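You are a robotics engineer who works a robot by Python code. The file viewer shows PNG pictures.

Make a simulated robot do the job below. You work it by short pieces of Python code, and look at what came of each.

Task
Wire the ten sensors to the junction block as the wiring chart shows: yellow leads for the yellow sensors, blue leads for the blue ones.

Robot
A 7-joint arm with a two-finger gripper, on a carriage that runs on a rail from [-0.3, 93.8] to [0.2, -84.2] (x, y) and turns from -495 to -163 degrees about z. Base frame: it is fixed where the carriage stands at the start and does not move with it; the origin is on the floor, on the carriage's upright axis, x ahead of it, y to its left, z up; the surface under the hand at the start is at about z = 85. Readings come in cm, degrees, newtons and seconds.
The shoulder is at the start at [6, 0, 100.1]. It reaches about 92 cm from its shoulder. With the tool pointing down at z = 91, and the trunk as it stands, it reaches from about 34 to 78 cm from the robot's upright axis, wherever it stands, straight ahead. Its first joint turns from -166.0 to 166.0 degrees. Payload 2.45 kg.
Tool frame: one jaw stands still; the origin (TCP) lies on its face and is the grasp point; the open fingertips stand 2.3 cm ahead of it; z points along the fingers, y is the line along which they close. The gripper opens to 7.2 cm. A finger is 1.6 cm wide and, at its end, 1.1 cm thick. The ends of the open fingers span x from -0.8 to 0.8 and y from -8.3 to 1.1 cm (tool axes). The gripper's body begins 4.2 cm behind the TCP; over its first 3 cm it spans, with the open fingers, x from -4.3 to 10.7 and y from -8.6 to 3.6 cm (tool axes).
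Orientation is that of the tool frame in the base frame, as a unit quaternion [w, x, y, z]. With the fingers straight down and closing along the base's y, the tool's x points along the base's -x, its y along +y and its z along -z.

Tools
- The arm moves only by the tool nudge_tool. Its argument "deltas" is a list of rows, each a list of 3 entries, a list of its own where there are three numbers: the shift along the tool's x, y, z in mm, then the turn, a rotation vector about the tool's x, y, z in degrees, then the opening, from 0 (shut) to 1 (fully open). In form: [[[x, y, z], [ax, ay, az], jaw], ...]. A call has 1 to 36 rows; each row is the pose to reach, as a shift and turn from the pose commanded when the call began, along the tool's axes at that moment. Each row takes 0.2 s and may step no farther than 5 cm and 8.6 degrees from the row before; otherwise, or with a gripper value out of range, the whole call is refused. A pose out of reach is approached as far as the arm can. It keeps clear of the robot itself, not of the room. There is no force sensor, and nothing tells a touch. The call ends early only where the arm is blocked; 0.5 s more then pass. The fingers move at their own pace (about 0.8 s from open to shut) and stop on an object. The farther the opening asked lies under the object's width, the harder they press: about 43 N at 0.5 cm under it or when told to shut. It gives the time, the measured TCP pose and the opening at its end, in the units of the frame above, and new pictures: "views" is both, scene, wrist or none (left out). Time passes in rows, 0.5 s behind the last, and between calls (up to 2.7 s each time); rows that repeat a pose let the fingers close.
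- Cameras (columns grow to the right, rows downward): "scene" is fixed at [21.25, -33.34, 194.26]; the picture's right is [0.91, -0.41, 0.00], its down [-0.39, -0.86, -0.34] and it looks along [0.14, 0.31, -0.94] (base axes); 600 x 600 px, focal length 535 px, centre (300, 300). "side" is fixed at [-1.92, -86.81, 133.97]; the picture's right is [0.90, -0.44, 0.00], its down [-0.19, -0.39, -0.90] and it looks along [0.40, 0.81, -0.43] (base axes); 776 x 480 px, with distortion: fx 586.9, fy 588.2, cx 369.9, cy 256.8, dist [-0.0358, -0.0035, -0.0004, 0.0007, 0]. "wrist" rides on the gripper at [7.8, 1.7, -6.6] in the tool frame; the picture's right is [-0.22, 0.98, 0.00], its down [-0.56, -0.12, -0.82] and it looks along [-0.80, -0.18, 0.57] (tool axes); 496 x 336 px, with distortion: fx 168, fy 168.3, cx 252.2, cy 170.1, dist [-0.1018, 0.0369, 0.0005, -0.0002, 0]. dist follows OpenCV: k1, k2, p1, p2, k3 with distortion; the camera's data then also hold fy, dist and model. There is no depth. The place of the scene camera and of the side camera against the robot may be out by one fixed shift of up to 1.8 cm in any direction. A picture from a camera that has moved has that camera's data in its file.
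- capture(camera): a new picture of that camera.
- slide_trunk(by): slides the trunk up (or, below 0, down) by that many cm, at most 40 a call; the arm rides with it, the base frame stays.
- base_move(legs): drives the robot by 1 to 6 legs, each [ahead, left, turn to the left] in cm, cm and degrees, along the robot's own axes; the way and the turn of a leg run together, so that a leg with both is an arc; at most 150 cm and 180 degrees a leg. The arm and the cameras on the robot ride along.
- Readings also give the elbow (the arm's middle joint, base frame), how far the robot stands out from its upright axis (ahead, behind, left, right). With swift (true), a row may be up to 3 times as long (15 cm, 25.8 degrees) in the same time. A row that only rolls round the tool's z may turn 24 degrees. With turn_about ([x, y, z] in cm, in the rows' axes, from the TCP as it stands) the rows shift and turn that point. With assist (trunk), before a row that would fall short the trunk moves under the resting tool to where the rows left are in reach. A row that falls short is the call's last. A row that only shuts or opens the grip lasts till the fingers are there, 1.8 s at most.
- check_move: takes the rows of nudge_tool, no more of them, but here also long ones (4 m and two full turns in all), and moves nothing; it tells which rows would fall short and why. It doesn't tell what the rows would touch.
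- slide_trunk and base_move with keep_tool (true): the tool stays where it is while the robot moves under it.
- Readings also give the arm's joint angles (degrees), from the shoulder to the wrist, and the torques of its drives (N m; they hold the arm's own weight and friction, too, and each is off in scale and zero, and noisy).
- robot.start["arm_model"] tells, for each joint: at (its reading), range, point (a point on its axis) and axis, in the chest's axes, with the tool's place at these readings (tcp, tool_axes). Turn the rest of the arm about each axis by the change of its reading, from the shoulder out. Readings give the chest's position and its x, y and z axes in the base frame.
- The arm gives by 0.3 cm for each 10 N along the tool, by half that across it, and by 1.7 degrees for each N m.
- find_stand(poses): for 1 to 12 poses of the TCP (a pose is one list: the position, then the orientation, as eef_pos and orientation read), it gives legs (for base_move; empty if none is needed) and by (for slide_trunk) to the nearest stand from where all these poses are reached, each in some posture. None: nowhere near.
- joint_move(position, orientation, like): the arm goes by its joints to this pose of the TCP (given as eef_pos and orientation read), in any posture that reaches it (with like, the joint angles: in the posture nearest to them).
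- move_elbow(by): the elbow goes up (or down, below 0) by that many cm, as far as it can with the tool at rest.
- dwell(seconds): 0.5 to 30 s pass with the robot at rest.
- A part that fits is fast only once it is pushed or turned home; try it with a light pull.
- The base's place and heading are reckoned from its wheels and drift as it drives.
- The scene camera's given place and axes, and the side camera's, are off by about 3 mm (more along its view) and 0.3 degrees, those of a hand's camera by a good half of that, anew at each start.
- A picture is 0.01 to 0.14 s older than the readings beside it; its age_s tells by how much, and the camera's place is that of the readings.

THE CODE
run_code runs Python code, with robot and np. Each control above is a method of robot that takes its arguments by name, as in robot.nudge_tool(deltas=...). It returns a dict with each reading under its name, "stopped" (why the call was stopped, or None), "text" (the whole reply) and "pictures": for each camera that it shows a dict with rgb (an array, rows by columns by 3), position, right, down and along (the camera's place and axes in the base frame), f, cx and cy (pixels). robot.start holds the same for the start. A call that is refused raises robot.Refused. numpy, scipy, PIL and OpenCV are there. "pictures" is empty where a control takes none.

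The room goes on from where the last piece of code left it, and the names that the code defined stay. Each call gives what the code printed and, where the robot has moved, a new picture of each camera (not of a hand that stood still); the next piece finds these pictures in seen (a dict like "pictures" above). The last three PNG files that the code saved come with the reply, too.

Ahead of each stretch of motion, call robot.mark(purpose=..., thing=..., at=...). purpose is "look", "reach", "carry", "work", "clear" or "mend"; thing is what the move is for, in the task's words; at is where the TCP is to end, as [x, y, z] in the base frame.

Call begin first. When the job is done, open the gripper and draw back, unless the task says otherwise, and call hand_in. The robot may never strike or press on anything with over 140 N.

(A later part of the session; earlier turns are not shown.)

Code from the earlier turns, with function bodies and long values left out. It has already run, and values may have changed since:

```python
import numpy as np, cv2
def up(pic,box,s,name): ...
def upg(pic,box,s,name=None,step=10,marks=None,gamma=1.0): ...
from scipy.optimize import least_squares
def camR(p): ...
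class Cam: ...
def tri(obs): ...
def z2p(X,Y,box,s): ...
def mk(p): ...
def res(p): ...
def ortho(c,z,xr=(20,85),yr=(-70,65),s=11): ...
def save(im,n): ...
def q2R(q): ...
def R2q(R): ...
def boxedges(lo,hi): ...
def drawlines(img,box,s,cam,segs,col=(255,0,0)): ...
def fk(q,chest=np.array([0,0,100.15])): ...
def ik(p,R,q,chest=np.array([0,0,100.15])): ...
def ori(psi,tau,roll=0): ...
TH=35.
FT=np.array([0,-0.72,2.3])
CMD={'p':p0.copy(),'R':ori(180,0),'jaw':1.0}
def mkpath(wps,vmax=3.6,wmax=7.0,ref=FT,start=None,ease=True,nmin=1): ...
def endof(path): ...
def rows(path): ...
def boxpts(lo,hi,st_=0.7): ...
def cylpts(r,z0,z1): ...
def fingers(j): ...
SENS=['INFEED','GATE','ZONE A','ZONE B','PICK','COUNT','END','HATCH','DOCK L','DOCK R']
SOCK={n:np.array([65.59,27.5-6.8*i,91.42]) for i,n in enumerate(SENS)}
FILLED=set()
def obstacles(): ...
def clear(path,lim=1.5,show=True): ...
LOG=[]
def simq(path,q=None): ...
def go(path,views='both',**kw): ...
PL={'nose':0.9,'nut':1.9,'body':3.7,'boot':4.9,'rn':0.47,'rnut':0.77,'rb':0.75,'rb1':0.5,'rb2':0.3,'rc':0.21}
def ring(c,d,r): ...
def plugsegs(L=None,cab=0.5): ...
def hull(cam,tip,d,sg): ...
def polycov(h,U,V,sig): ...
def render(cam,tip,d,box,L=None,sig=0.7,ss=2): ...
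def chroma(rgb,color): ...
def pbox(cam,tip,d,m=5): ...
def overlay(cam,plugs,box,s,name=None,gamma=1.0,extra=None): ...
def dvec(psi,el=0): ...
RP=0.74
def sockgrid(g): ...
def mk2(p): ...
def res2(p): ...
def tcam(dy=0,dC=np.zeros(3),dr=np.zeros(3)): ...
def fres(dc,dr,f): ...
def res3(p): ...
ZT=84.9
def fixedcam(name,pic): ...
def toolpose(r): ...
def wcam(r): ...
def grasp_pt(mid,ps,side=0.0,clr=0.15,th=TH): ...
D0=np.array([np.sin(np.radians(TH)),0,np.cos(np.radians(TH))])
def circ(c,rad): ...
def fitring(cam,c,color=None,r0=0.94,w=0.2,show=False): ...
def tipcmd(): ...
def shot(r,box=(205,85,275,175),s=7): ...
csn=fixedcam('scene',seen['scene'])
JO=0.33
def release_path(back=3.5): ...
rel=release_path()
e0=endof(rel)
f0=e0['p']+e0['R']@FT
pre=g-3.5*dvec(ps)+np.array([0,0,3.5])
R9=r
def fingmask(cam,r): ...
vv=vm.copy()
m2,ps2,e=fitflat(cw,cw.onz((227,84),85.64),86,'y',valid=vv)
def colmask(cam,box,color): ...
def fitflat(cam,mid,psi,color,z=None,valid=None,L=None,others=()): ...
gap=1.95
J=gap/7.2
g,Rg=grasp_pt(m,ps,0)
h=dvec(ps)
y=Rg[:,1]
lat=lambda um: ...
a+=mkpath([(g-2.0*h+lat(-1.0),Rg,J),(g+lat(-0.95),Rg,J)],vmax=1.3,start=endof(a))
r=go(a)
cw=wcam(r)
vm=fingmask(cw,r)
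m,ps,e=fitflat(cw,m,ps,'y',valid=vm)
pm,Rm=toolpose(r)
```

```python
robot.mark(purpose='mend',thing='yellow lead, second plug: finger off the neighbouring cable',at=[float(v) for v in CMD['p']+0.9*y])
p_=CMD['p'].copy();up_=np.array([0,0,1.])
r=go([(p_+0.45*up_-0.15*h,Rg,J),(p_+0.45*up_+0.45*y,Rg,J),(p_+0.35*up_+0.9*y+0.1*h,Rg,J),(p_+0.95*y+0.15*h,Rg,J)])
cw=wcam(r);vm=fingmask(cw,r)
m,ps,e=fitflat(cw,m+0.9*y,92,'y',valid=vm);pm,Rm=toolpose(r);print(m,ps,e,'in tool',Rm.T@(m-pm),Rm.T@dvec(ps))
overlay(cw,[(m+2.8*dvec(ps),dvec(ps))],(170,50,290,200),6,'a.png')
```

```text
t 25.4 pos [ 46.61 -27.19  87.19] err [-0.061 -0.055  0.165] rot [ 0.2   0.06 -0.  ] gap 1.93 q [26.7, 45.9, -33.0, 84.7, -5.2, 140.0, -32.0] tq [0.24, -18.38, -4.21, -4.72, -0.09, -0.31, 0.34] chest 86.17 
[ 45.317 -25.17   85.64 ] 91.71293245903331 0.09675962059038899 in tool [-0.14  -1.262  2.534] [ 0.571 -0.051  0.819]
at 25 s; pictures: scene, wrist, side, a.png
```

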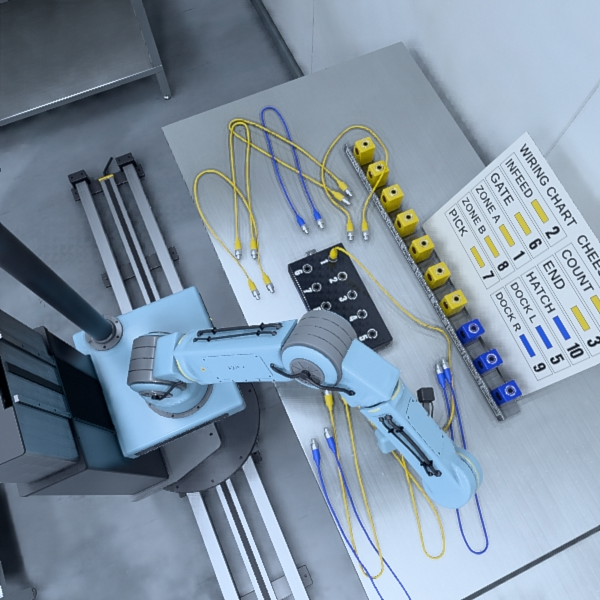

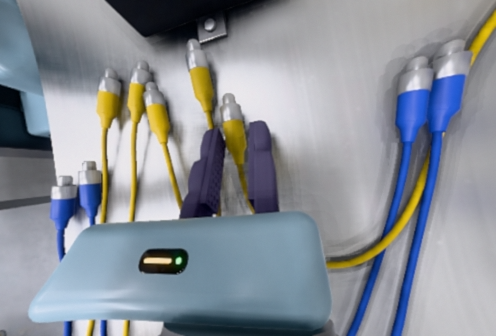

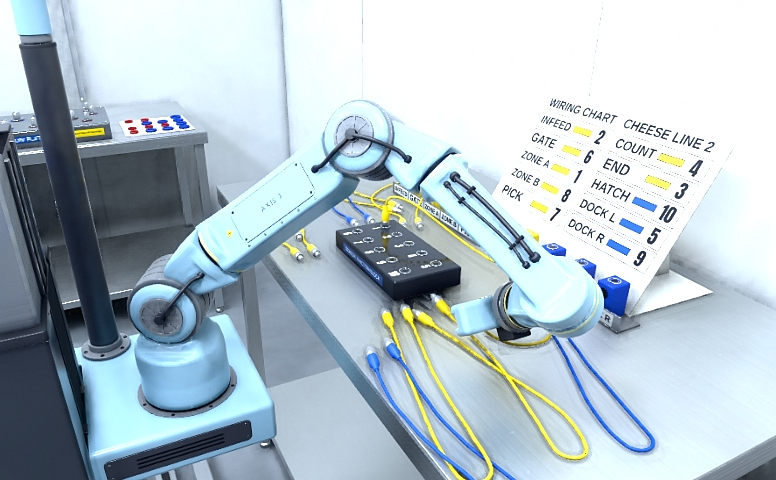

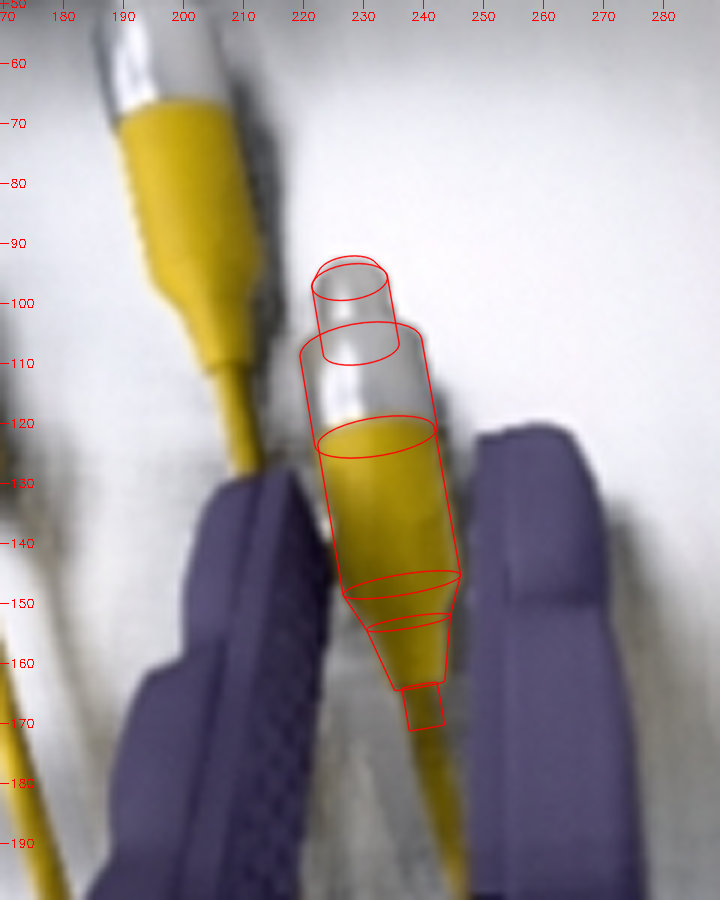

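```python
CMD['p']=CMD['p']+np.array([-0.06,-0.05,0.12])
p_=CMD['p'].copy();dz=86.95-p_[2]
r=go([(p_+0.85*up_-0.1*y,Rg,J),(p_+0.85*up_+0.3*y,Rg,J),(p_+0.85*up_+1.1*y,Rg,J),(p_+0.5*up_+1.35*y+0.2*h,Rg,J),(p_+dz*up_+1.3*y+0.3*h,Rg,J)])
cw=wcam(r);vm=fingmask(cw,r)
m,ps,e=fitflat(cw,m+1.3*y,90,'y',valid=vm);pm,Rm=toolpose(r);print(m,ps,e,'in tool',Rm.T@(m-pm),Rm.T@dvec(ps))
overlay(cw,[(m+2.8*dvec(ps),dvec(ps))],(170,50,290,200),6,'a.png')
```

```text
t 26.7 pos [ 48.09 -26.77  86.94] err [ 0.173  0.145 -0.01 ] rot [ 0.2  -0.02  0.14] gap 1.93 q [26.1, 47.0, -32.7, 82.8, -3.9, 140.2, -30.8] tq [0.87, -19.39, -4.37, -5.39, -0.27, -0.02, 0.53] chest 86.17 
[ 46.977 -24.771  85.64 ] 82.97542725938844 0.09005172303603358 in tool [ 0.051 -1.125  2.417] [0.569 0.101 0.816]
at 27 s; pictures: scene, wrist, side, a.png
```

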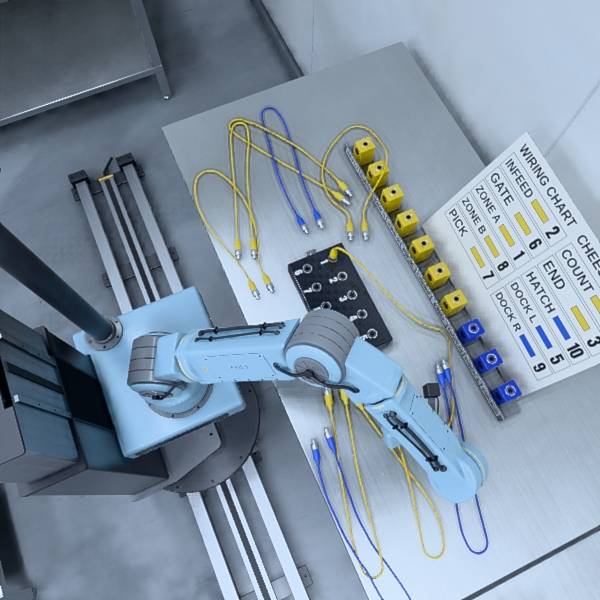

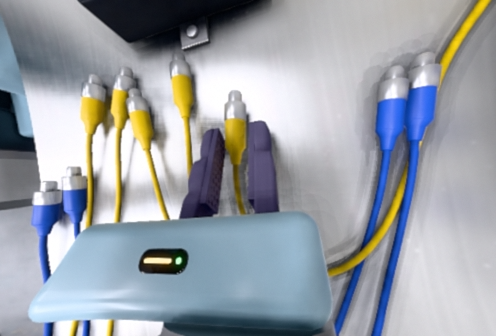

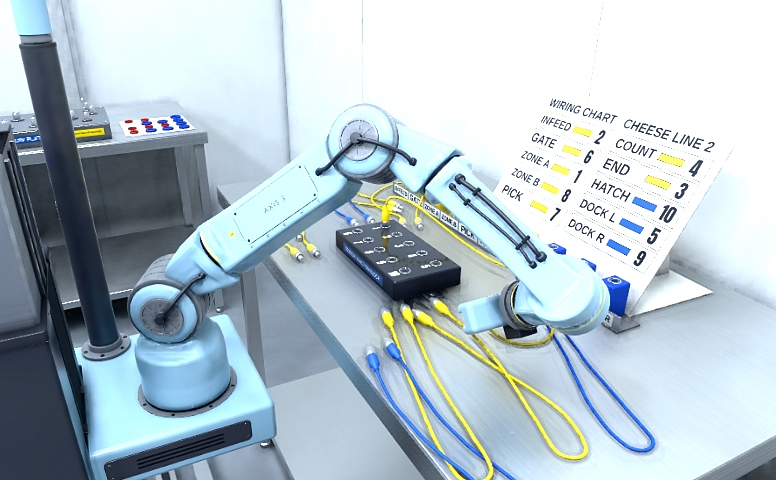

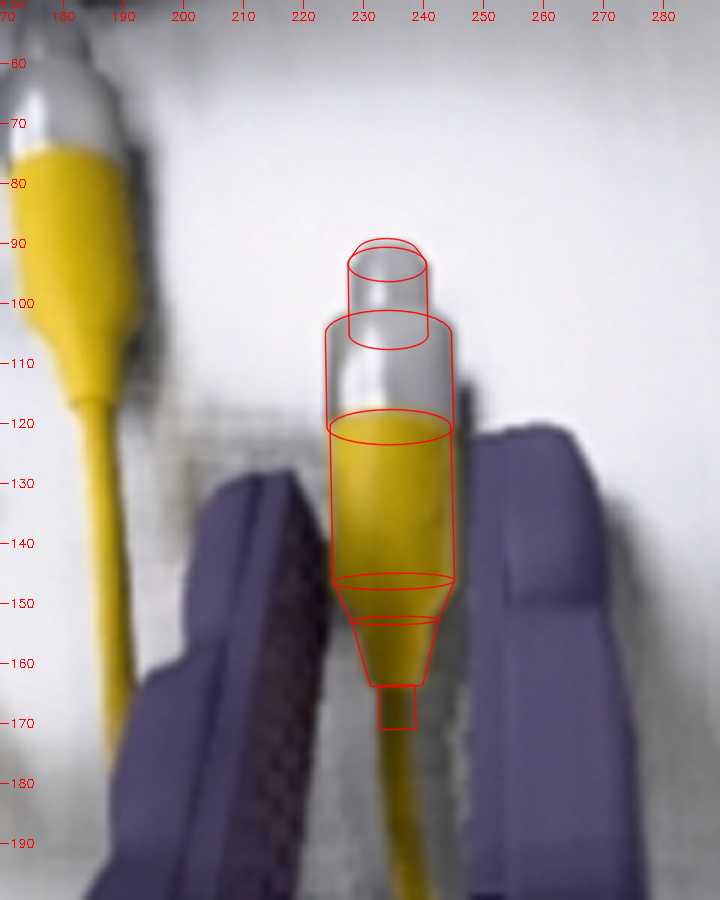

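```python
for i in range(10): SOCK[str(i+1)]=np.array([47.66 if i<5 else 41.66,6.11-4.6*(i%5),88.70])
for i,n in enumerate(SENS): SOCK[n]=np.array([65.88,-3.09+6.8*(4.5-i),91.26])
robot.mark(purpose='reach',thing='yellow lead, second plug',at=[float(v) for v in CMD['p']+0.35*h-0.3*y])
pc=CMD['p']+0.35*h-0.3*y
r=go([(pc,Rg,J),(pc,Rg,0),(pc,Rg,0)]);RG=r
def inhand(r,color,th=TH,show=None,zmid=None):
    cw=wcam(r);pm,Rm=toolpose(r);vm=fingmask(cw,r)
    d0=np.array([np.sin(np.radians(th)),0,np.cos(np.radians(th))]);m0=pm+Rm@(np.array([0,-0.7,2.3])-0.4*d0);dd=Rm@d0
    m,ps,e=fitflat(cw,m0,np.degrees(np.arctan2(dd[1],dd[0])),color,valid=vm,z=zmid)
    mt=Rm.T@(m-pm);dt=Rm.T@dvec(ps);print('in hand mid',mt,'dir',dt,'e',round(e,2))
    dt[1]=0;dt/=np.linalg.norm(dt);mt[1]=-0.70
    if show: overlay(cw,[(pm+Rm@(mt+2.8*dt),Rm@dt)],(205,80,275,185),6,show)
    return mt+2.8*dt,dt
TIP,DD=inhand(r,'y',show='b.png');print(TIP)
assert 1.25<r['finger_gap']<1.45
tip0=CMD['p']+CMD['R']@TIP;S=SOCK['ZONE A'];Ri=ori(155,-TH)
a=mkpath([(tip0+np.array([0.3,0.3,4]),ori(92,50),0),((53,-14,94.5),ori(112,20),0),((59,2,96),ori(138,-15),0),((63.5,11.5,95.3),ori(152,-31),0),(S+np.array([0,0,2.2]),Ri,0)],ref=TIP)
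clear(a);print(simq(a)[-1]);print(robot.check_move(deltas=rows(a))['text'])
robot.mark(purpose='carry',thing='yellow lead, plug to sensor ZONE A',at=[float(v) for v in S-np.array([0,0,1.0])-Ri@TIP])
r=go(a);cw=wcam(r);pm,Rm=toolpose(r);RH=r
ex=[circ(SOCK[n],0.9) for n in SOCK]
overlay(cw,[(pm+Rm@TIP,Rm@DD)],(140,20,340,170),6,'a.png',extra=ex)
```

```text
t 27.8 pos [ 47.65 -26.63  87.12] err [ 0.025 -0.071  0.17 ] rot [-0.09  0.06  0.18] gap 1.33 q [25.7, 46.5, -33.1, 83.9, -3.8, 139.6, -30.8] tq [-1.15, -19.39, -3.72, -4.7, 0.3, 0.21, 0.41] chest 86.16 
in hand mid [-0.061 -0.752  2.367] dir [ 0.572 -0.035  0.82 ] e 0.04
[ 1.54  -0.7    4.664]
rows 20 near: {('fing', 'table'): (0.91, 0)}
[-53.689  34.527 -52.217  84.214  -5.543  51.195  21.143]
every row is in reach
t 32.3 pos [64.96 15.27 97.97] err [ 0.065  0.128 -0.194] rot [ 0.12  0.26 -0.19] gap 1.33 q [-51.9, 33.8, -49.0, 83.8, -8.7, 51.5, 23.5] tq [0.12, -18.37, -5.32, -7.17, -0.33, -0.83, 0.23] chest 86.08 
code10:48: RuntimeWarning: invalid value encountered in cast
  cv2.polylines(im,[((cam.proj(pts)-np.array(box[:2])+0.5)*s*16-8).astype(np.int32)],True,(0,255,0),1,cv2.LINE_AA,4)
at 32 s; pictures: scene, wrist, side, b.png, a.png
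```

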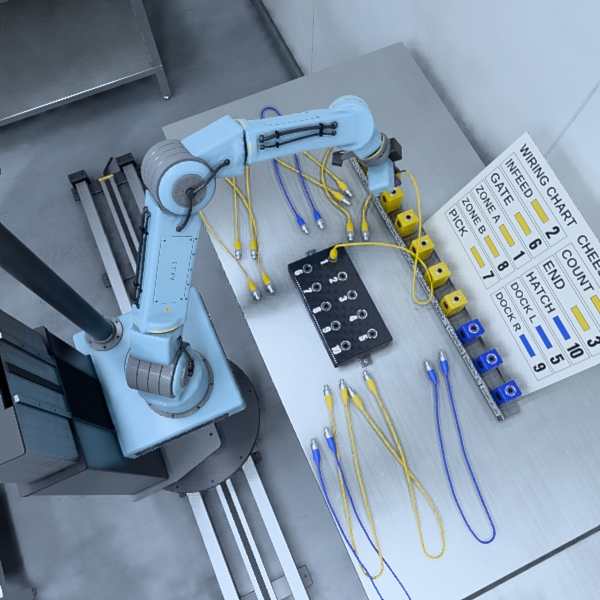

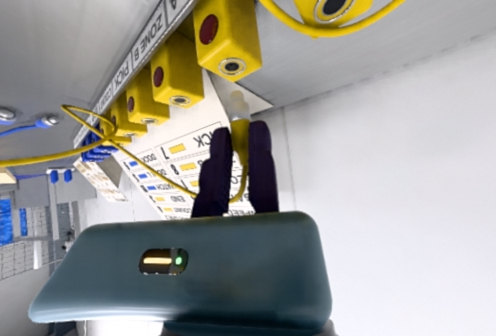

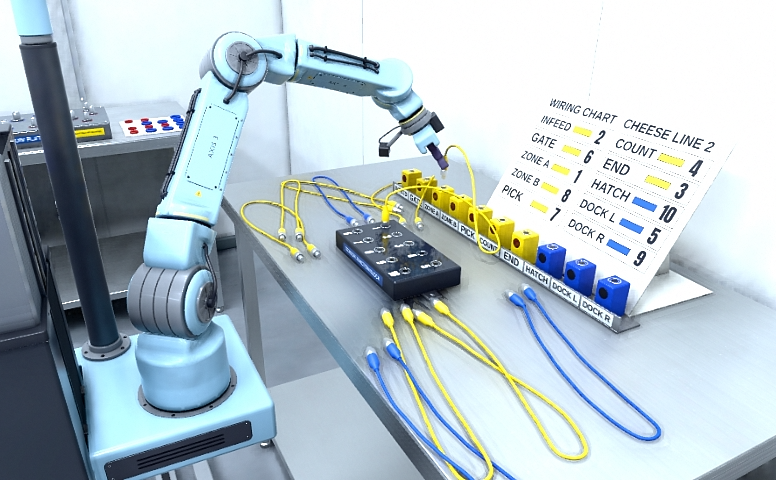

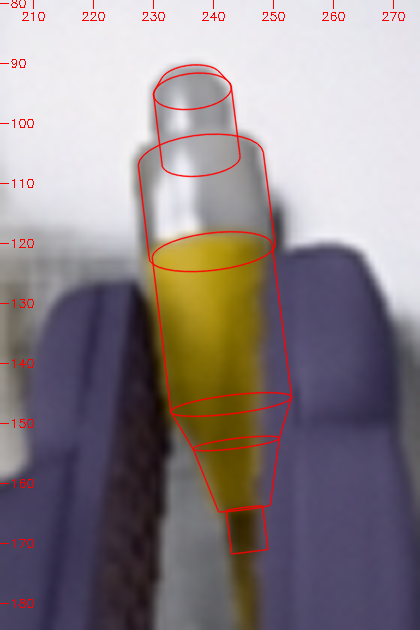

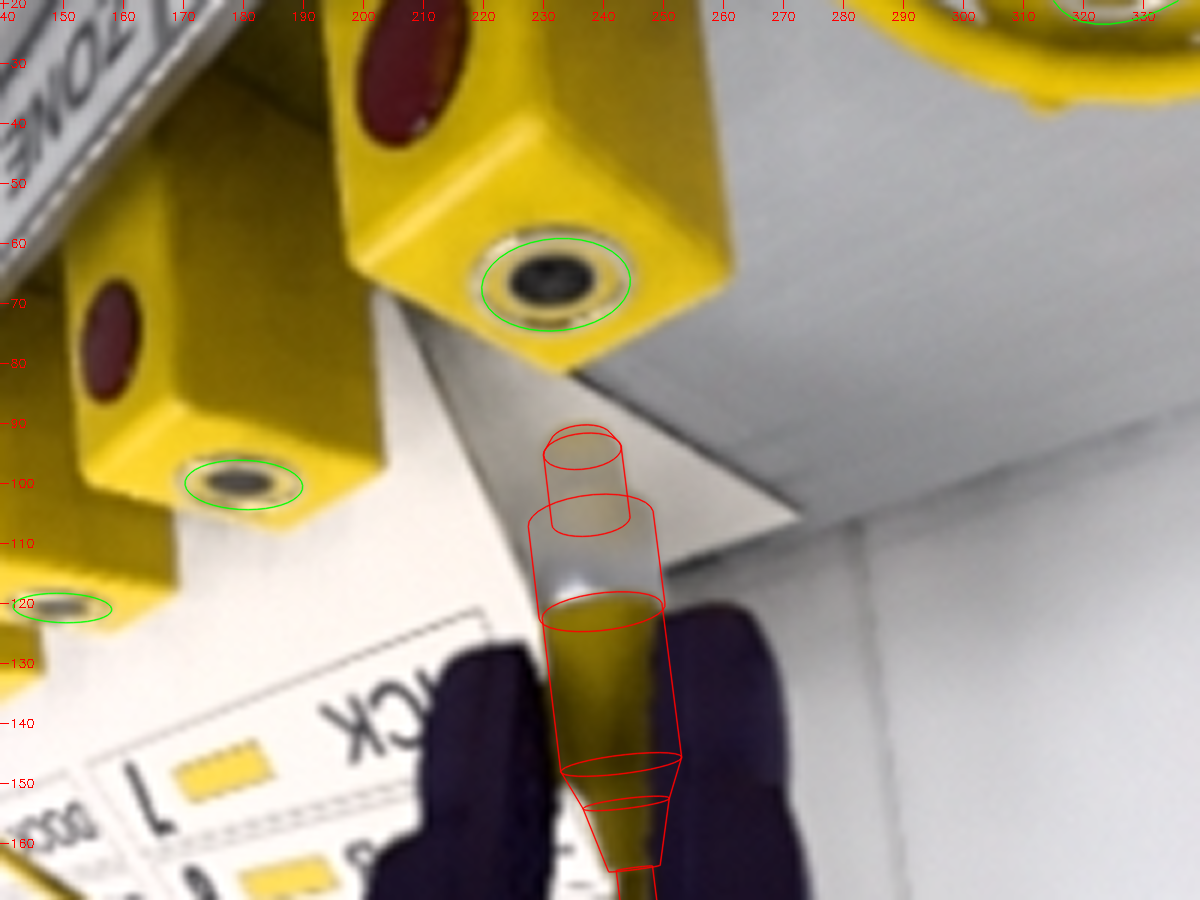

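```python
def fitring(cam,c,color=None,r0=0.905,w=0.2,search=True,excl=None):
    c=np.array(c,float);H,W=cam.rgb.shape[:2]
    if (c-cam.C)@cam.R[:,2]<3: return None
    for it in range(2):
        uv=cam.proj(circ(c,1.45));lo=np.maximum(np.floor(uv.min(0)).astype(int)-2,0);hi=np.minimum(np.ceil(uv.max(0)).astype(int)+3,[W,H])
        if (hi-lo).min()<4:return None
        ss=3;U,V=np.meshgrid((np.arange((hi[0]-lo[0])*ss)+0.5)/ss-0.5+lo[0],(np.arange((hi[1]-lo[1])*ss)+0.5)/ss-0.5+lo[1])
        Pw=cam.onz(np.stack([U,V],-1),c[2])[...,:2]
        im=cam.rgb[lo[1]:hi[1],lo[0]:hi[0]].astype(float)
        dn=lambda a,sig:cv2.GaussianBlur(cv2.resize(a,(im.shape[1],im.shape[0]),interpolation=cv2.INTER_AREA),(0,0),sig)
        rr=dn(np.linalg.norm(Pw-c[:2],axis=-1),0.3);m=rr<(1.3 if it==0 else 1.2)
        if excl is not None: m&=excl[lo[1]:hi[1],lo[0]:hi[0]]>0.5
        if m.sum()<15:return None
        def rs(x):
            r_=np.linalg.norm(Pw-x[:2],axis=-1);sm=lambda t:1/(1+np.exp(-np.clip(t/0.03,-30,30)))
            B=[dn(sm(r_-x[2]+w/2)*sm(x[2]+w/2-r_),0.7),dn(sm(r_-0.5)*sm(0.61-r_),0.7),dn(sm(0.5-r_),0.7),np.ones(im.shape[:2])]
            A=np.stack([b[m] for b in B],1);k=np.linalg.lstsq(A,im[m],rcond=None)[0]
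            return np.r_[(A@k-im[m]).ravel(),(x[2]-r0)*300]
        best=np.array([c[0],c[1],r0])
        if it==0 and search:
            cand=[np.array([c[0]+a,c[1]+b,r0]) for a in(-.3,-.15,0,.15,.3) for b in (-.3,-.15,0,.15,.3)];best=min(cand,key=lambda x:(rs(x)**2).sum())
        s=least_squares(rs,best,x_scale=0.1,loss='soft_l1',f_scale=15);c[:2]=s.x[:2]
    return c,s.x[2],np.sqrt(np.mean(s.fun**2))
for n in ['ZONE A','ZONE B','PICK']:
    c,rad,e=fitring(cw,SOCK[n]);print(n,c,c-SOCK[n],round(rad,3),round(e,1))
print('tip',pm+Rm@TIP, cw.C)
cs_=fixedcam('side',seen['side']);u=cs_.proj(pm+Rm@TIP).astype(int);bx=(u[0]-22,u[1]-35,u[0]+22,u[1]+20)
save(np.hstack([overlay(cs_,[(pm+Rm@TIP,Rm@DD)],bx,14,extra=ex),upg(cs_.rgb,bx,14)]),'b.png')
```

```text
ZONE A [65.762 13.953 91.26 ] [-0.118  0.043  0.   ] 0.871 17.6
ZONE B [65.779  7.148 91.26 ] [-0.101  0.038  0.   ] 0.856 18.2
PICK [65.836  0.26  91.26 ] [-0.044 -0.05   0.   ] 0.812 20.2
tip [65.85  14.031 93.268] [56.687 21.064 98.982]
at 32 s; pictures: b.png
```

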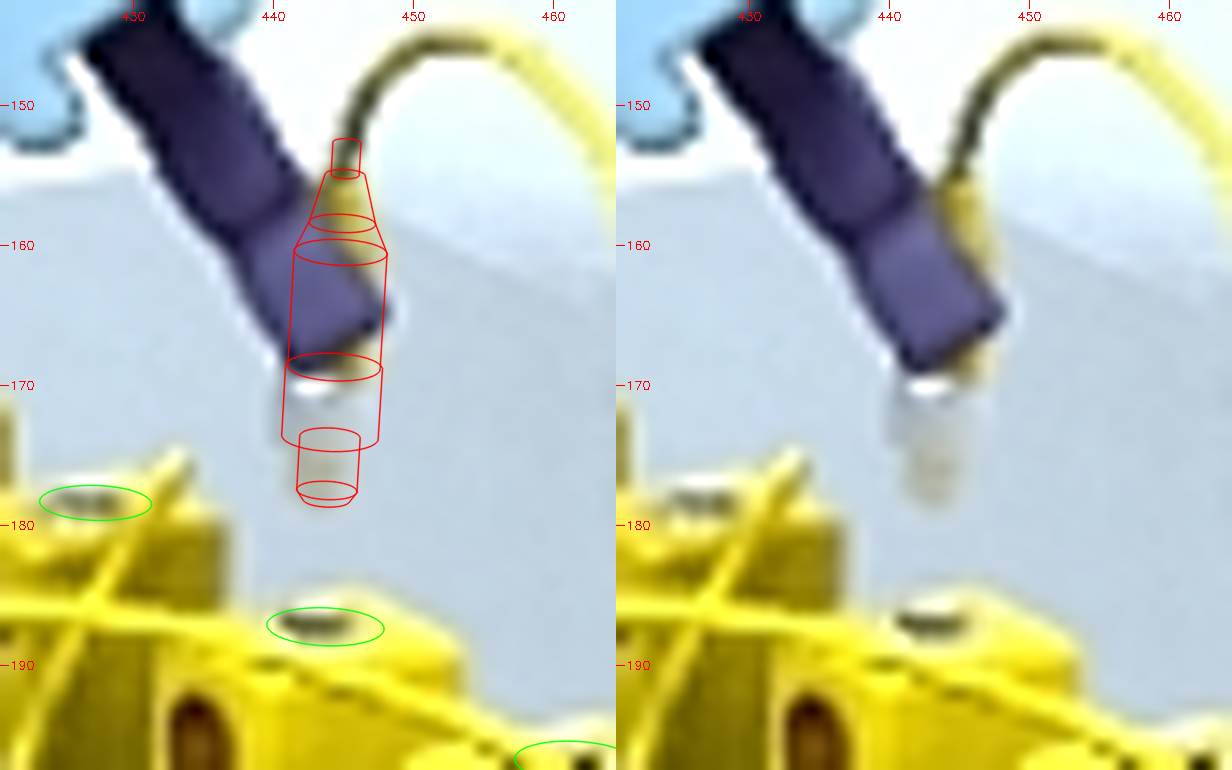

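```python
t0=tipcmd();T1=t0+np.array([-0.06,-0.09,-(93.268-91.26)])   # commanded tip that brings the true tip to the socket's mouth
def at_depth(d,R=None):
    R=Ri if R is None else R
    return (T1-np.array([0,0,d])-R@TIP,R,0)
a=mkpath([(T1+np.array([0,0,0.7]),Ri,0),(T1+np.array([0,0,-0.5]),Ri,0)],ref=TIP,vmax=0.9)
r=go(a);ims=[shot(r)];pm,Rm=toolpose(r);dep=91.26-(pm+Rm@TIP)[2];print('depth',dep)
if dep>0.25:
    robot.mark(purpose='work',thing='yellow lead, push plug home in ZONE A',at=[float(v) for v in at_depth(1.0)[0]])
    r=go([at_depth(d) for d in (0.9,1.3,1.6)]);ims.append(shot(r))
    r=go([at_depth(d) for d in (1.9,)]);ims.append(shot(r))
save(np.hstack(ims),'a.png')
```

```text
t 33.7 pos [65.06 15.14 95.73] err [0.225 0.088 0.074] rot [ 0.04  0.05 -0.07] gap 1.33 q [-52.0, 34.7, -48.5, 86.7, -7.2, 47.0, 25.4] tq [-0.26, -16.28, -4.88, -5.64, -0.12, -0.56, 0.27] chest 86.09 
   tip [65.969 13.877 90.959] camz 96.593
depth 0.30072788054611976
t 34.5 pos [64.94 15.13 95.06] err [0.105 0.078 0.504] rot [-0.19 -0.64 -0.21] gap 1.33 q [-52.2, 35.0, -48.5, 87.8, -6.7, 45.0, 26.2] tq [0.0, -12.63, -4.07, -1.49, 0.21, 0.33, 0.3] chest 86.09 
   tip [65.86  13.849 90.369] camz 95.942
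t 34.9 pos [64.92 15.13 95.05] err [0.085 0.078 0.794] rot [-0.25 -0.74 -0.09] gap 1.33 q [-52.4, 35.1, -48.7, 88.0, -6.7, 44.6, 26.5] tq [0.11, -10.36, -2.5, 0.3, 0.33, 0.72, 0.39] chest 86.18 
   tip [65.934 13.838 90.354] camz 95.857
at 35 s; pictures: scene, wrist, side, a.png
```

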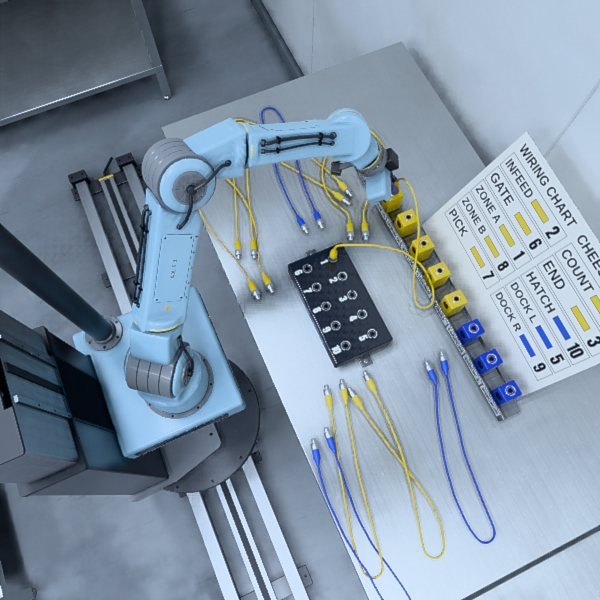

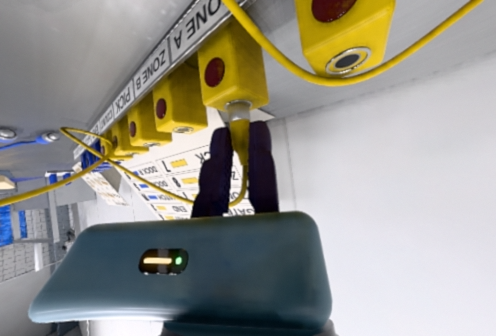

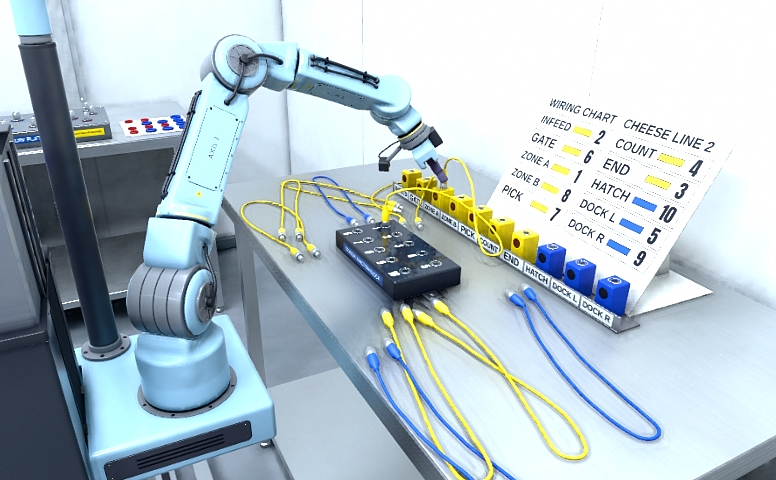

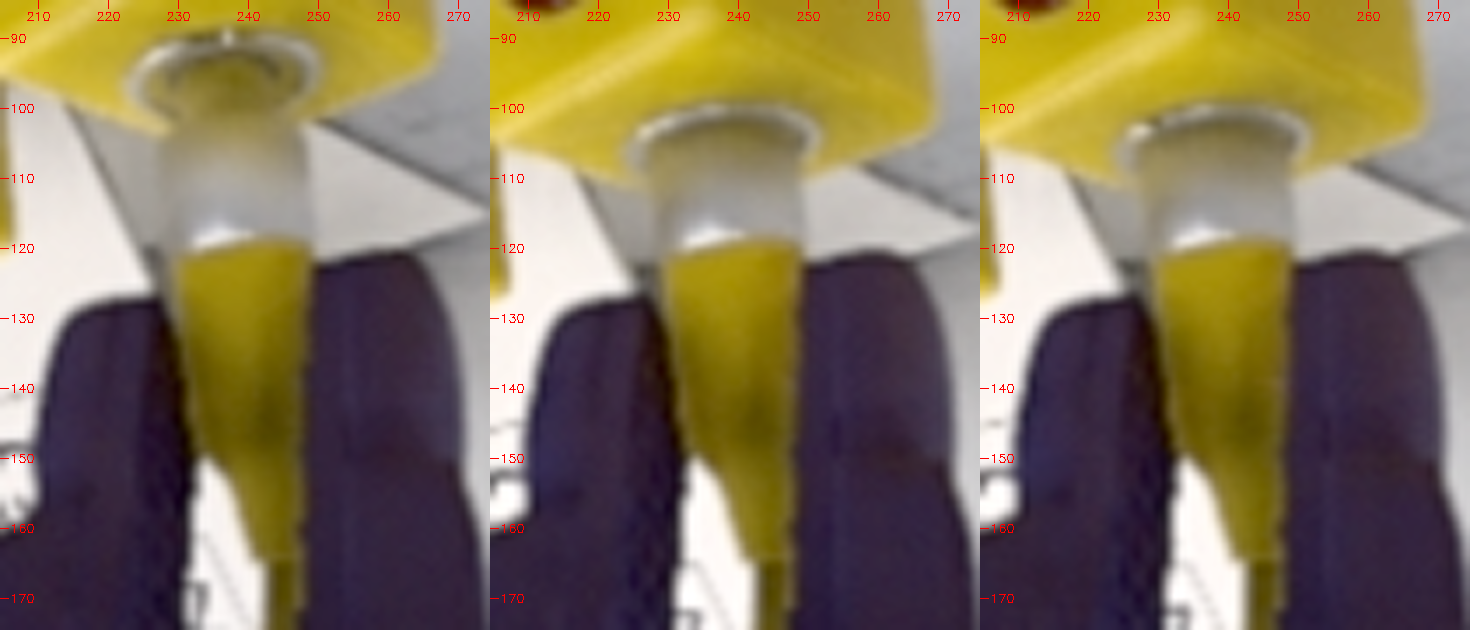

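```python
robot.mark(purpose='work',thing='yellow lead, light pull at ZONE A',at=[float(v) for v in at_depth(0.8)[0]])
r=go([at_depth(d) for d in (1.3,0.8)]);save(shot(r),'b.png')
csn=fixedcam('scene',R9['pictures']['scene'])
initL={'LY1o':((57.9,11.3),250,'y'),'LY1i':((54.7,12.3),246,'y'),'LY2o':((58.7,22.7),277,'y'),'LY2i':((56.6,21),292,'y'),'LBo':((49.6,17.5),268,'b'),'LBi':((45.7,18.5),275,'b'),'LY3o':((33.4,17.3),254,'y'),'LY3i':((30,18.7),250,'y'),'LY4o':((33,8.2),272,'y'),'LY4i':((29.7,8),272,'y')}
PLG={}
for n,(xy,ps,colr) in initL.items():
    m,ps,e=fitflat(csn,xy,ps,colr);PLG[n]=(m,ps,colr);print(n,m,round(ps,1),round(e,2))
overlay(csn,[(m+2.8*dvec(ps),dvec(ps)) for m,ps,c in PLG.values()],(185,95,425,310),5,'a.png')
```

```text
t 35.7 pos [64.99 15.11 95.09] err [ 0.155  0.058 -0.266] rot [ 0.12  0.26 -0.19] gap 1.33 q [-51.7, 34.9, -48.2, 87.2, -6.9, 46.4, 25.6] tq [0.15, -20.95, -6.68, -10.84, -0.78, -1.4, 0.26] chest 86.12 
   tip [65.925 13.911 90.367] camz 96.092
LY1o [57.966 10.932 85.64 ] 249.7 0.21
LY1i [54.897 12.154 85.64 ] 249.9 0.19
LY2o [58.396 22.383 85.64 ] 287.0 0.19
LY2i [56.415 20.519 85.64 ] 302.0 0.29
LBo [49.528 17.721 85.64 ] 268.7 0.22
LBi [45.631 17.898 85.64 ] 275.0 0.15
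LY3o [33.661 16.878 85.64 ] 255.5 0.3
LY3i [30.295 18.294 85.64 ] 252.1 0.23
LY4o [33.023  8.1   85.64 ] 272.2 0.16
LY4i [29.623  7.979 85.64 ] 271.2 0.1
at 36 s; pictures: scene, wrist, side, b.png, a.png
```

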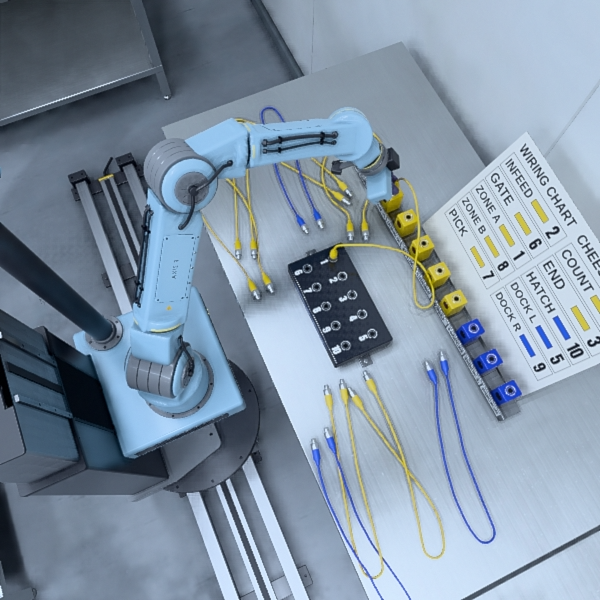

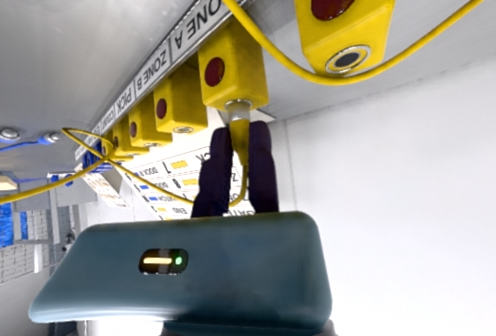

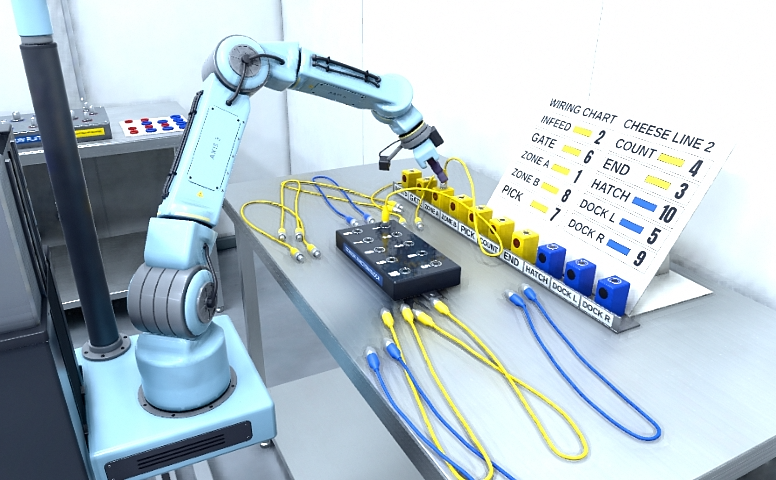

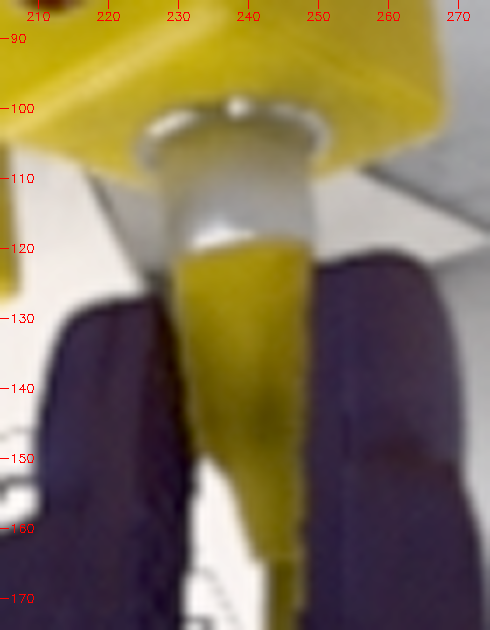

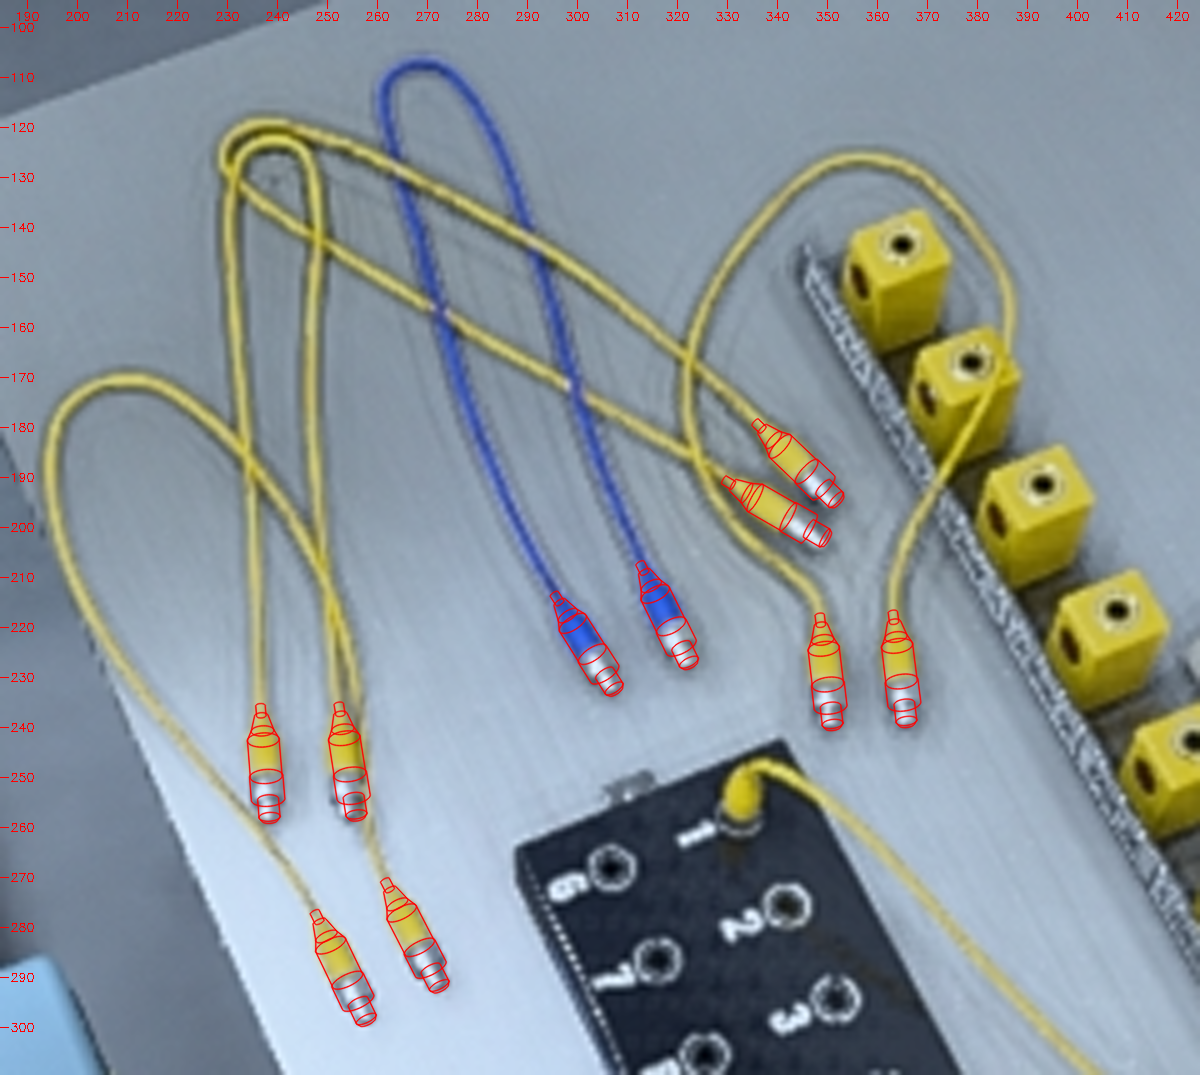

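```python
FILLED.add('ZONE A')
for n in SENS: SOCK[n]=SOCK[n]+np.array([0.0,0.0,0.05])
def obstacles():
    ob={'table':((25,-62,60),(100,55,ZT)),'block':((38.2,-15,80),(51.1,8.9,88.7)),'rail':((62.9,-38.2,80),(63.6,31.6,87.9))}
    for n in SENS: y=SOCK[n][1];ob['s_'+n]=((63.9,y-1.5,80),(67.8,y+1.5,91.3))
    for n in FILLED: s_=SOCK[n];ob['plug_'+n]=(s_-np.array([.75,.75,0]),s_+np.array([.75,.75,4.2]))
    return ob
def gpose(mid,ps,yt=-1.0,clr=0.1,th=TH):
    """FT point and R so that the plug's axis lies at tool y = yt"""
    return grasp_pt(mid,ps,-yt-0.72,clr,th)
def release_path(dz=-0.2,j=0.3):
    p_,R_=CMD['p']+np.array([0,0,dz]),CMD['R'];y=R_[:,1]
    return [(p_+0.03*y,R_,0.23),(p_+0.25*y,R_,j),(p_+0.35*y,R_,j)]
m,ps,_=PLG['LY1i'];ps=254.
for disp in (1.4,1.8,2.2,2.6):
    gap=disp+0.7+0.95;g,Rg=gpose(m,ps,-0.7-disp);print(disp,g,end=' ');clear([(g-Rg@FT,Rg,gap/7.2)])
m,ps,_=PLG['LY1o'];ps=256.
for disp in (3.5,4.2,4.8):
    gap=disp+0.7+0.95;g,Rg=gpose(m,ps,-0.7-disp);print(disp,g,end=' ');clear([(g-Rg@FT,Rg,gap/7.2)])
```

```text
1.4 [53.461 12.15  85.655] rows 1 near: {('body', 'rail'): (0.06, 0), ('body', 's_GATE'): (0.28, 0), ('body', 's_ZONE A'): (1.26, 0), ('fing', 'table'): (0.1, 0)}
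1.8 [53.076 12.26  85.655] rows 1 near: {('body', 'rail'): (0.33, 0), ('body', 's_GATE'): (0.64, 0), ('fing', 'table'): (0.1, 0)}
2.2 [52.692 12.37  85.655] rows 1 near: {('body', 'rail'): (0.71, 0), ('body', 's_GATE'): (1.02, 0), ('fing', 'table'): (0.1, 0)}
2.6 [52.307 12.48  85.655] rows 1 near: {('body', 'rail'): (1.05, 0), ('body', 's_GATE'): (1.41, 0), ('fing', 'table'): (0.1, 0)}
3.5 [54.493 11.386 85.655] rows 1 near: {('body', 'rail'): (-0.14, 0), ('body', 's_GATE'): (0.39, 0), ('body', 's_ZONE A'): (0.27, 0), ('fing', 'table'): (0.1, 0), ('fing', 'rail'): (1.35, 0)}
4.2 [53.814 11.556 85.655] rows 1 near: {('body', 'rail'): (-0.14, 0), ('body', 's_GATE'): (0.39, 0), ('body', 's_ZONE A'): (0.97, 0), ('fing', 'table'): (0.1, 0), ('fing', 'rail'): (1.35, 0)}
4.8 [53.231 11.701 85.655] rows 1 near: {('body', 'rail'): (0.34, 0), ('body', 's_GATE'): (0.76, 0), ('fing', 'table'): (0.1, 0), ('fing', 'rail'): (1.35, 0)}
at 36 s; pictures: none, as the robot has not moved
```

```python
m,ps,_=PLG['LY1i'];ps=254.;disp=1.8;gap=3.45;J=gap/7.2;g,Rg=gpose(m,ps,-0.7-disp);h=dvec(ps)
pre=g-1.0*h+np.array([0,0,4.0])
rel=release_path(-0.25);e0=endof(rel);f0=e0['p']+e0['R']@FT
a=mkpath([(f0-3.0*e0['R'][:,2]+np.array([0,0,0.6]),e0['R'],0.3),((58.5,15,97),ori(190,-8),0.4),((54.3,14,94),ori(235,35),J),(pre,Rg,J)],start=e0)
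clear(a[2:]);print(simq(rel+a)[::4]);print(robot.check_move(deltas=rows(rel+a))['text'])
robot.mark(purpose='clear',thing='yellow lead, plug in ZONE A',at=[float(v) for v in a[2][0]])
r=go(rel,views='none')
robot.mark(purpose='reach',thing='second yellow lead, first plug',at=[float(v) for v in g-Rg@FT])
r=go(a);cw=wcam(r);vm=fingmask(cw,r)
m,ps_,e=fitflat(cw,m,250,'y',valid=vm);print(m,ps_,e)
overlay(cw,[(m+2.8*dvec(ps_),dvec(ps_))],(140,60,300,220),6,'a.png')
```

```text
rows 21 near: {}
[[-52.105  34.627 -48.318  87.967  -6.896  45.551  25.822]
 [-54.755  32.665 -50.087  86.39   -9.578  50.199  25.569]
 [-44.422  24.431 -36.551  86.868  -7.717  64.159  -4.796]
 [-34.944  26.809 -27.823  78.918 -13.783  89.533 -36.189]
 [-32.735  32.867 -23.143  71.213 -33.053 113.527 -62.774]
 [-35.815  38.133 -21.399  70.389 -54.679 127.026 -85.263]
 [-42.156  41.699 -21.593  79.356 -66.856 120.642 -88.073]]
every row is in reach
t 36.6 pos [65.08 15.47 95.05] err [ 0.097  0.101 -0.056] rot [-0.05 -0.04  0.16] gap 2.14 q [-51.9, 35.1, -48.1, 87.2, -6.8, 45.8, 25.7] tq [-0.18, -17.77, -5.75, -7.54, -0.5, -0.74, 0.18] chest 86.15 
t 41.6 pos [53.28 15.34 90.92] err [ 0.101  0.109 -0.055] rot [-0.07 -0.   -0.4 ] gap 3.4 q [-42.4, 42.4, -21.3, 79.5, -67.9, 120.4, -87.8] tq [0.43, -22.25, -4.14, -6.8, -0.87, -0.2, 0.37] chest 86.12 
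[54.771 11.929 85.64 ] 248.167848596646 0.09951805297506362
at 42 s; pictures: scene, wrist, side, a.png
```

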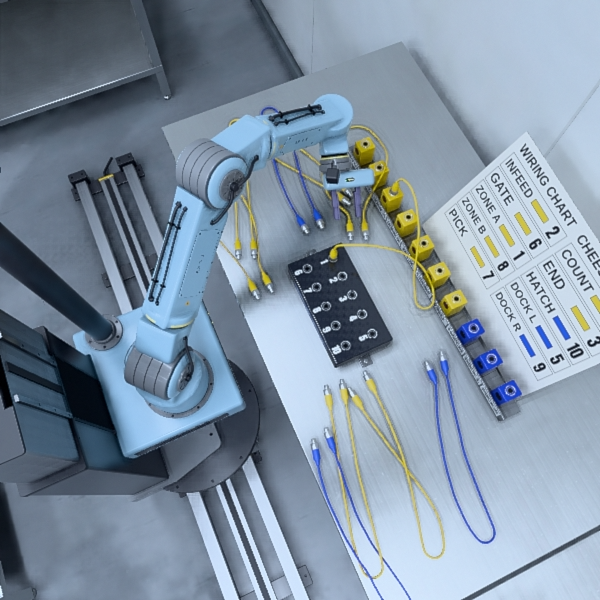

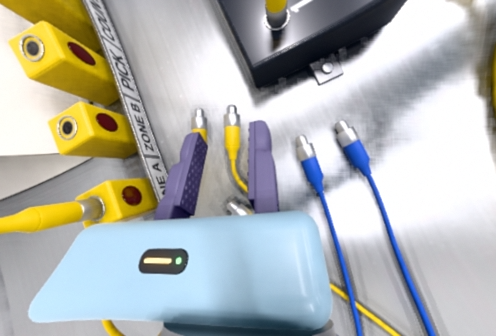

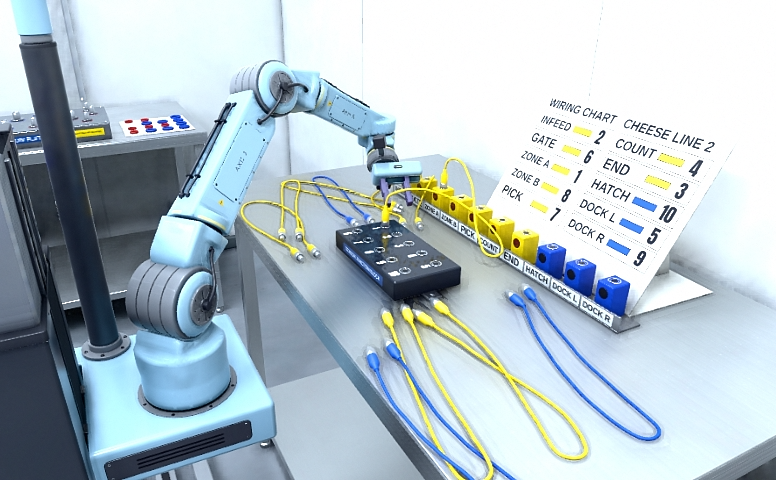

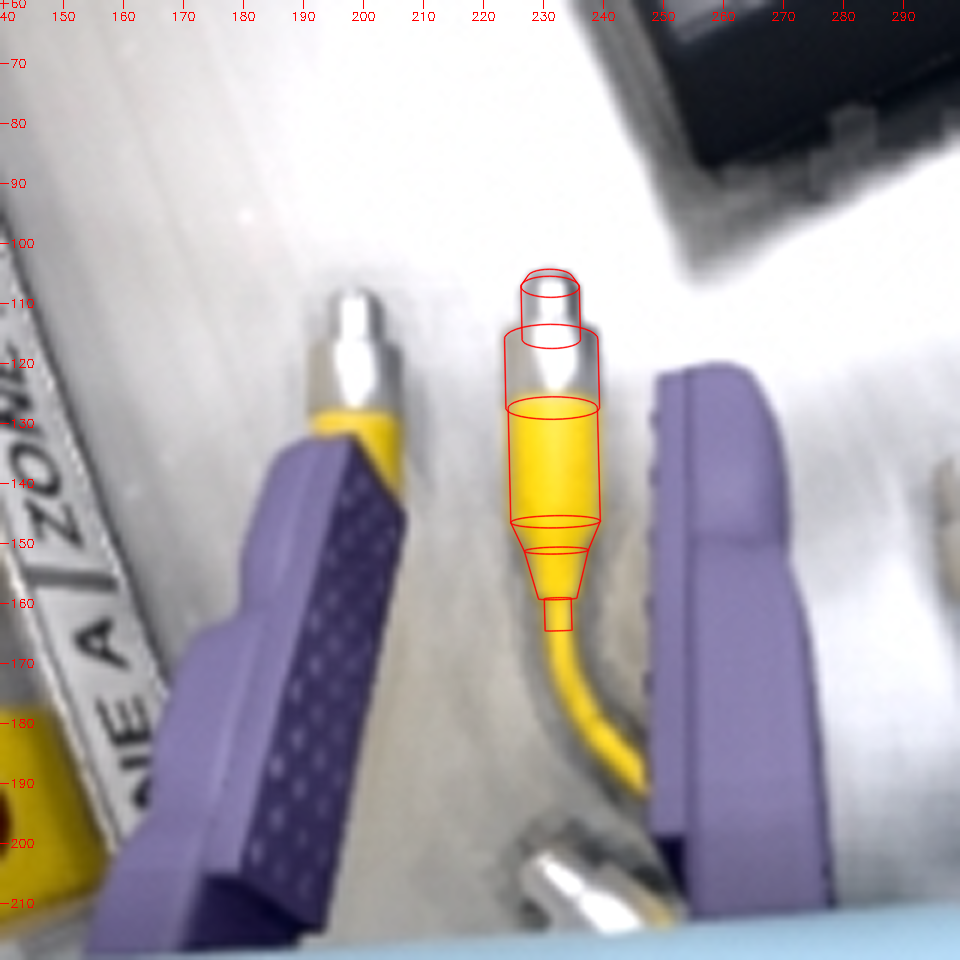

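```python
def perr(n=2):
    es=[toolpose(l['r'])[0]-l['cmd']['p'] for l in LOG[-n:]];return np.mean(es,0)
def descend(m,ps,yt,gap,clr=0.1,th=TH,views='both',n=1):
    g,Rg=gpose(m,ps,yt,clr,th);e=perr(n);g=g-e;J=gap/7.2
    a=mkpath([(g+np.array([0,0,1.6]),Rg,J),(g,Rg,J)],vmax=2.0);clear(a,0.5)
    return a
a=descend(m,254.,-2.48,3.45,n=2)
pc,Rg,_=a[-1]
a+=[(pc,Rg,j/7.2) for j in (3.0,2.4,1.8)]
r=go(a);cw=wcam(r);vm=fingmask(cw,r);pm,Rm=toolpose(r)
m,ps_,e=fitflat(cw,m+Rg[:,1]*1.4,254,'y',valid=vm);print(m,ps_,e,'in tool',Rm.T@(m-pm),(Rm.T@(m-pm))@D0)
overlay(cw,[(m+2.8*dvec(ps_),dvec(ps_))],(170,70,290,210),6,'a.png')
```

```text
rows 4 near: {('body', 'rail'): (0.48, 3), ('fing', 'table'): (0.15, 3)}
t 44.0 pos [52.83 14.17 87.08] err [0.065 0.187 0.058] rot [ 0.15 -0.03 -0.03] gap 1.77 q [-41.4, 43.5, -20.4, 84.6, -63.0, 111.6, -80.0] tq [-0.61, -19.84, -2.78, -5.18, -0.41, -0.42, 0.44] chest 86.14 
[53.198 12.402 85.64 ] 246.16311870656256 0.09655019056581572 in tool [-0.28  -0.896  2.078] 1.5413523328548726
at 44 s; pictures: scene, wrist, side, a.png
```

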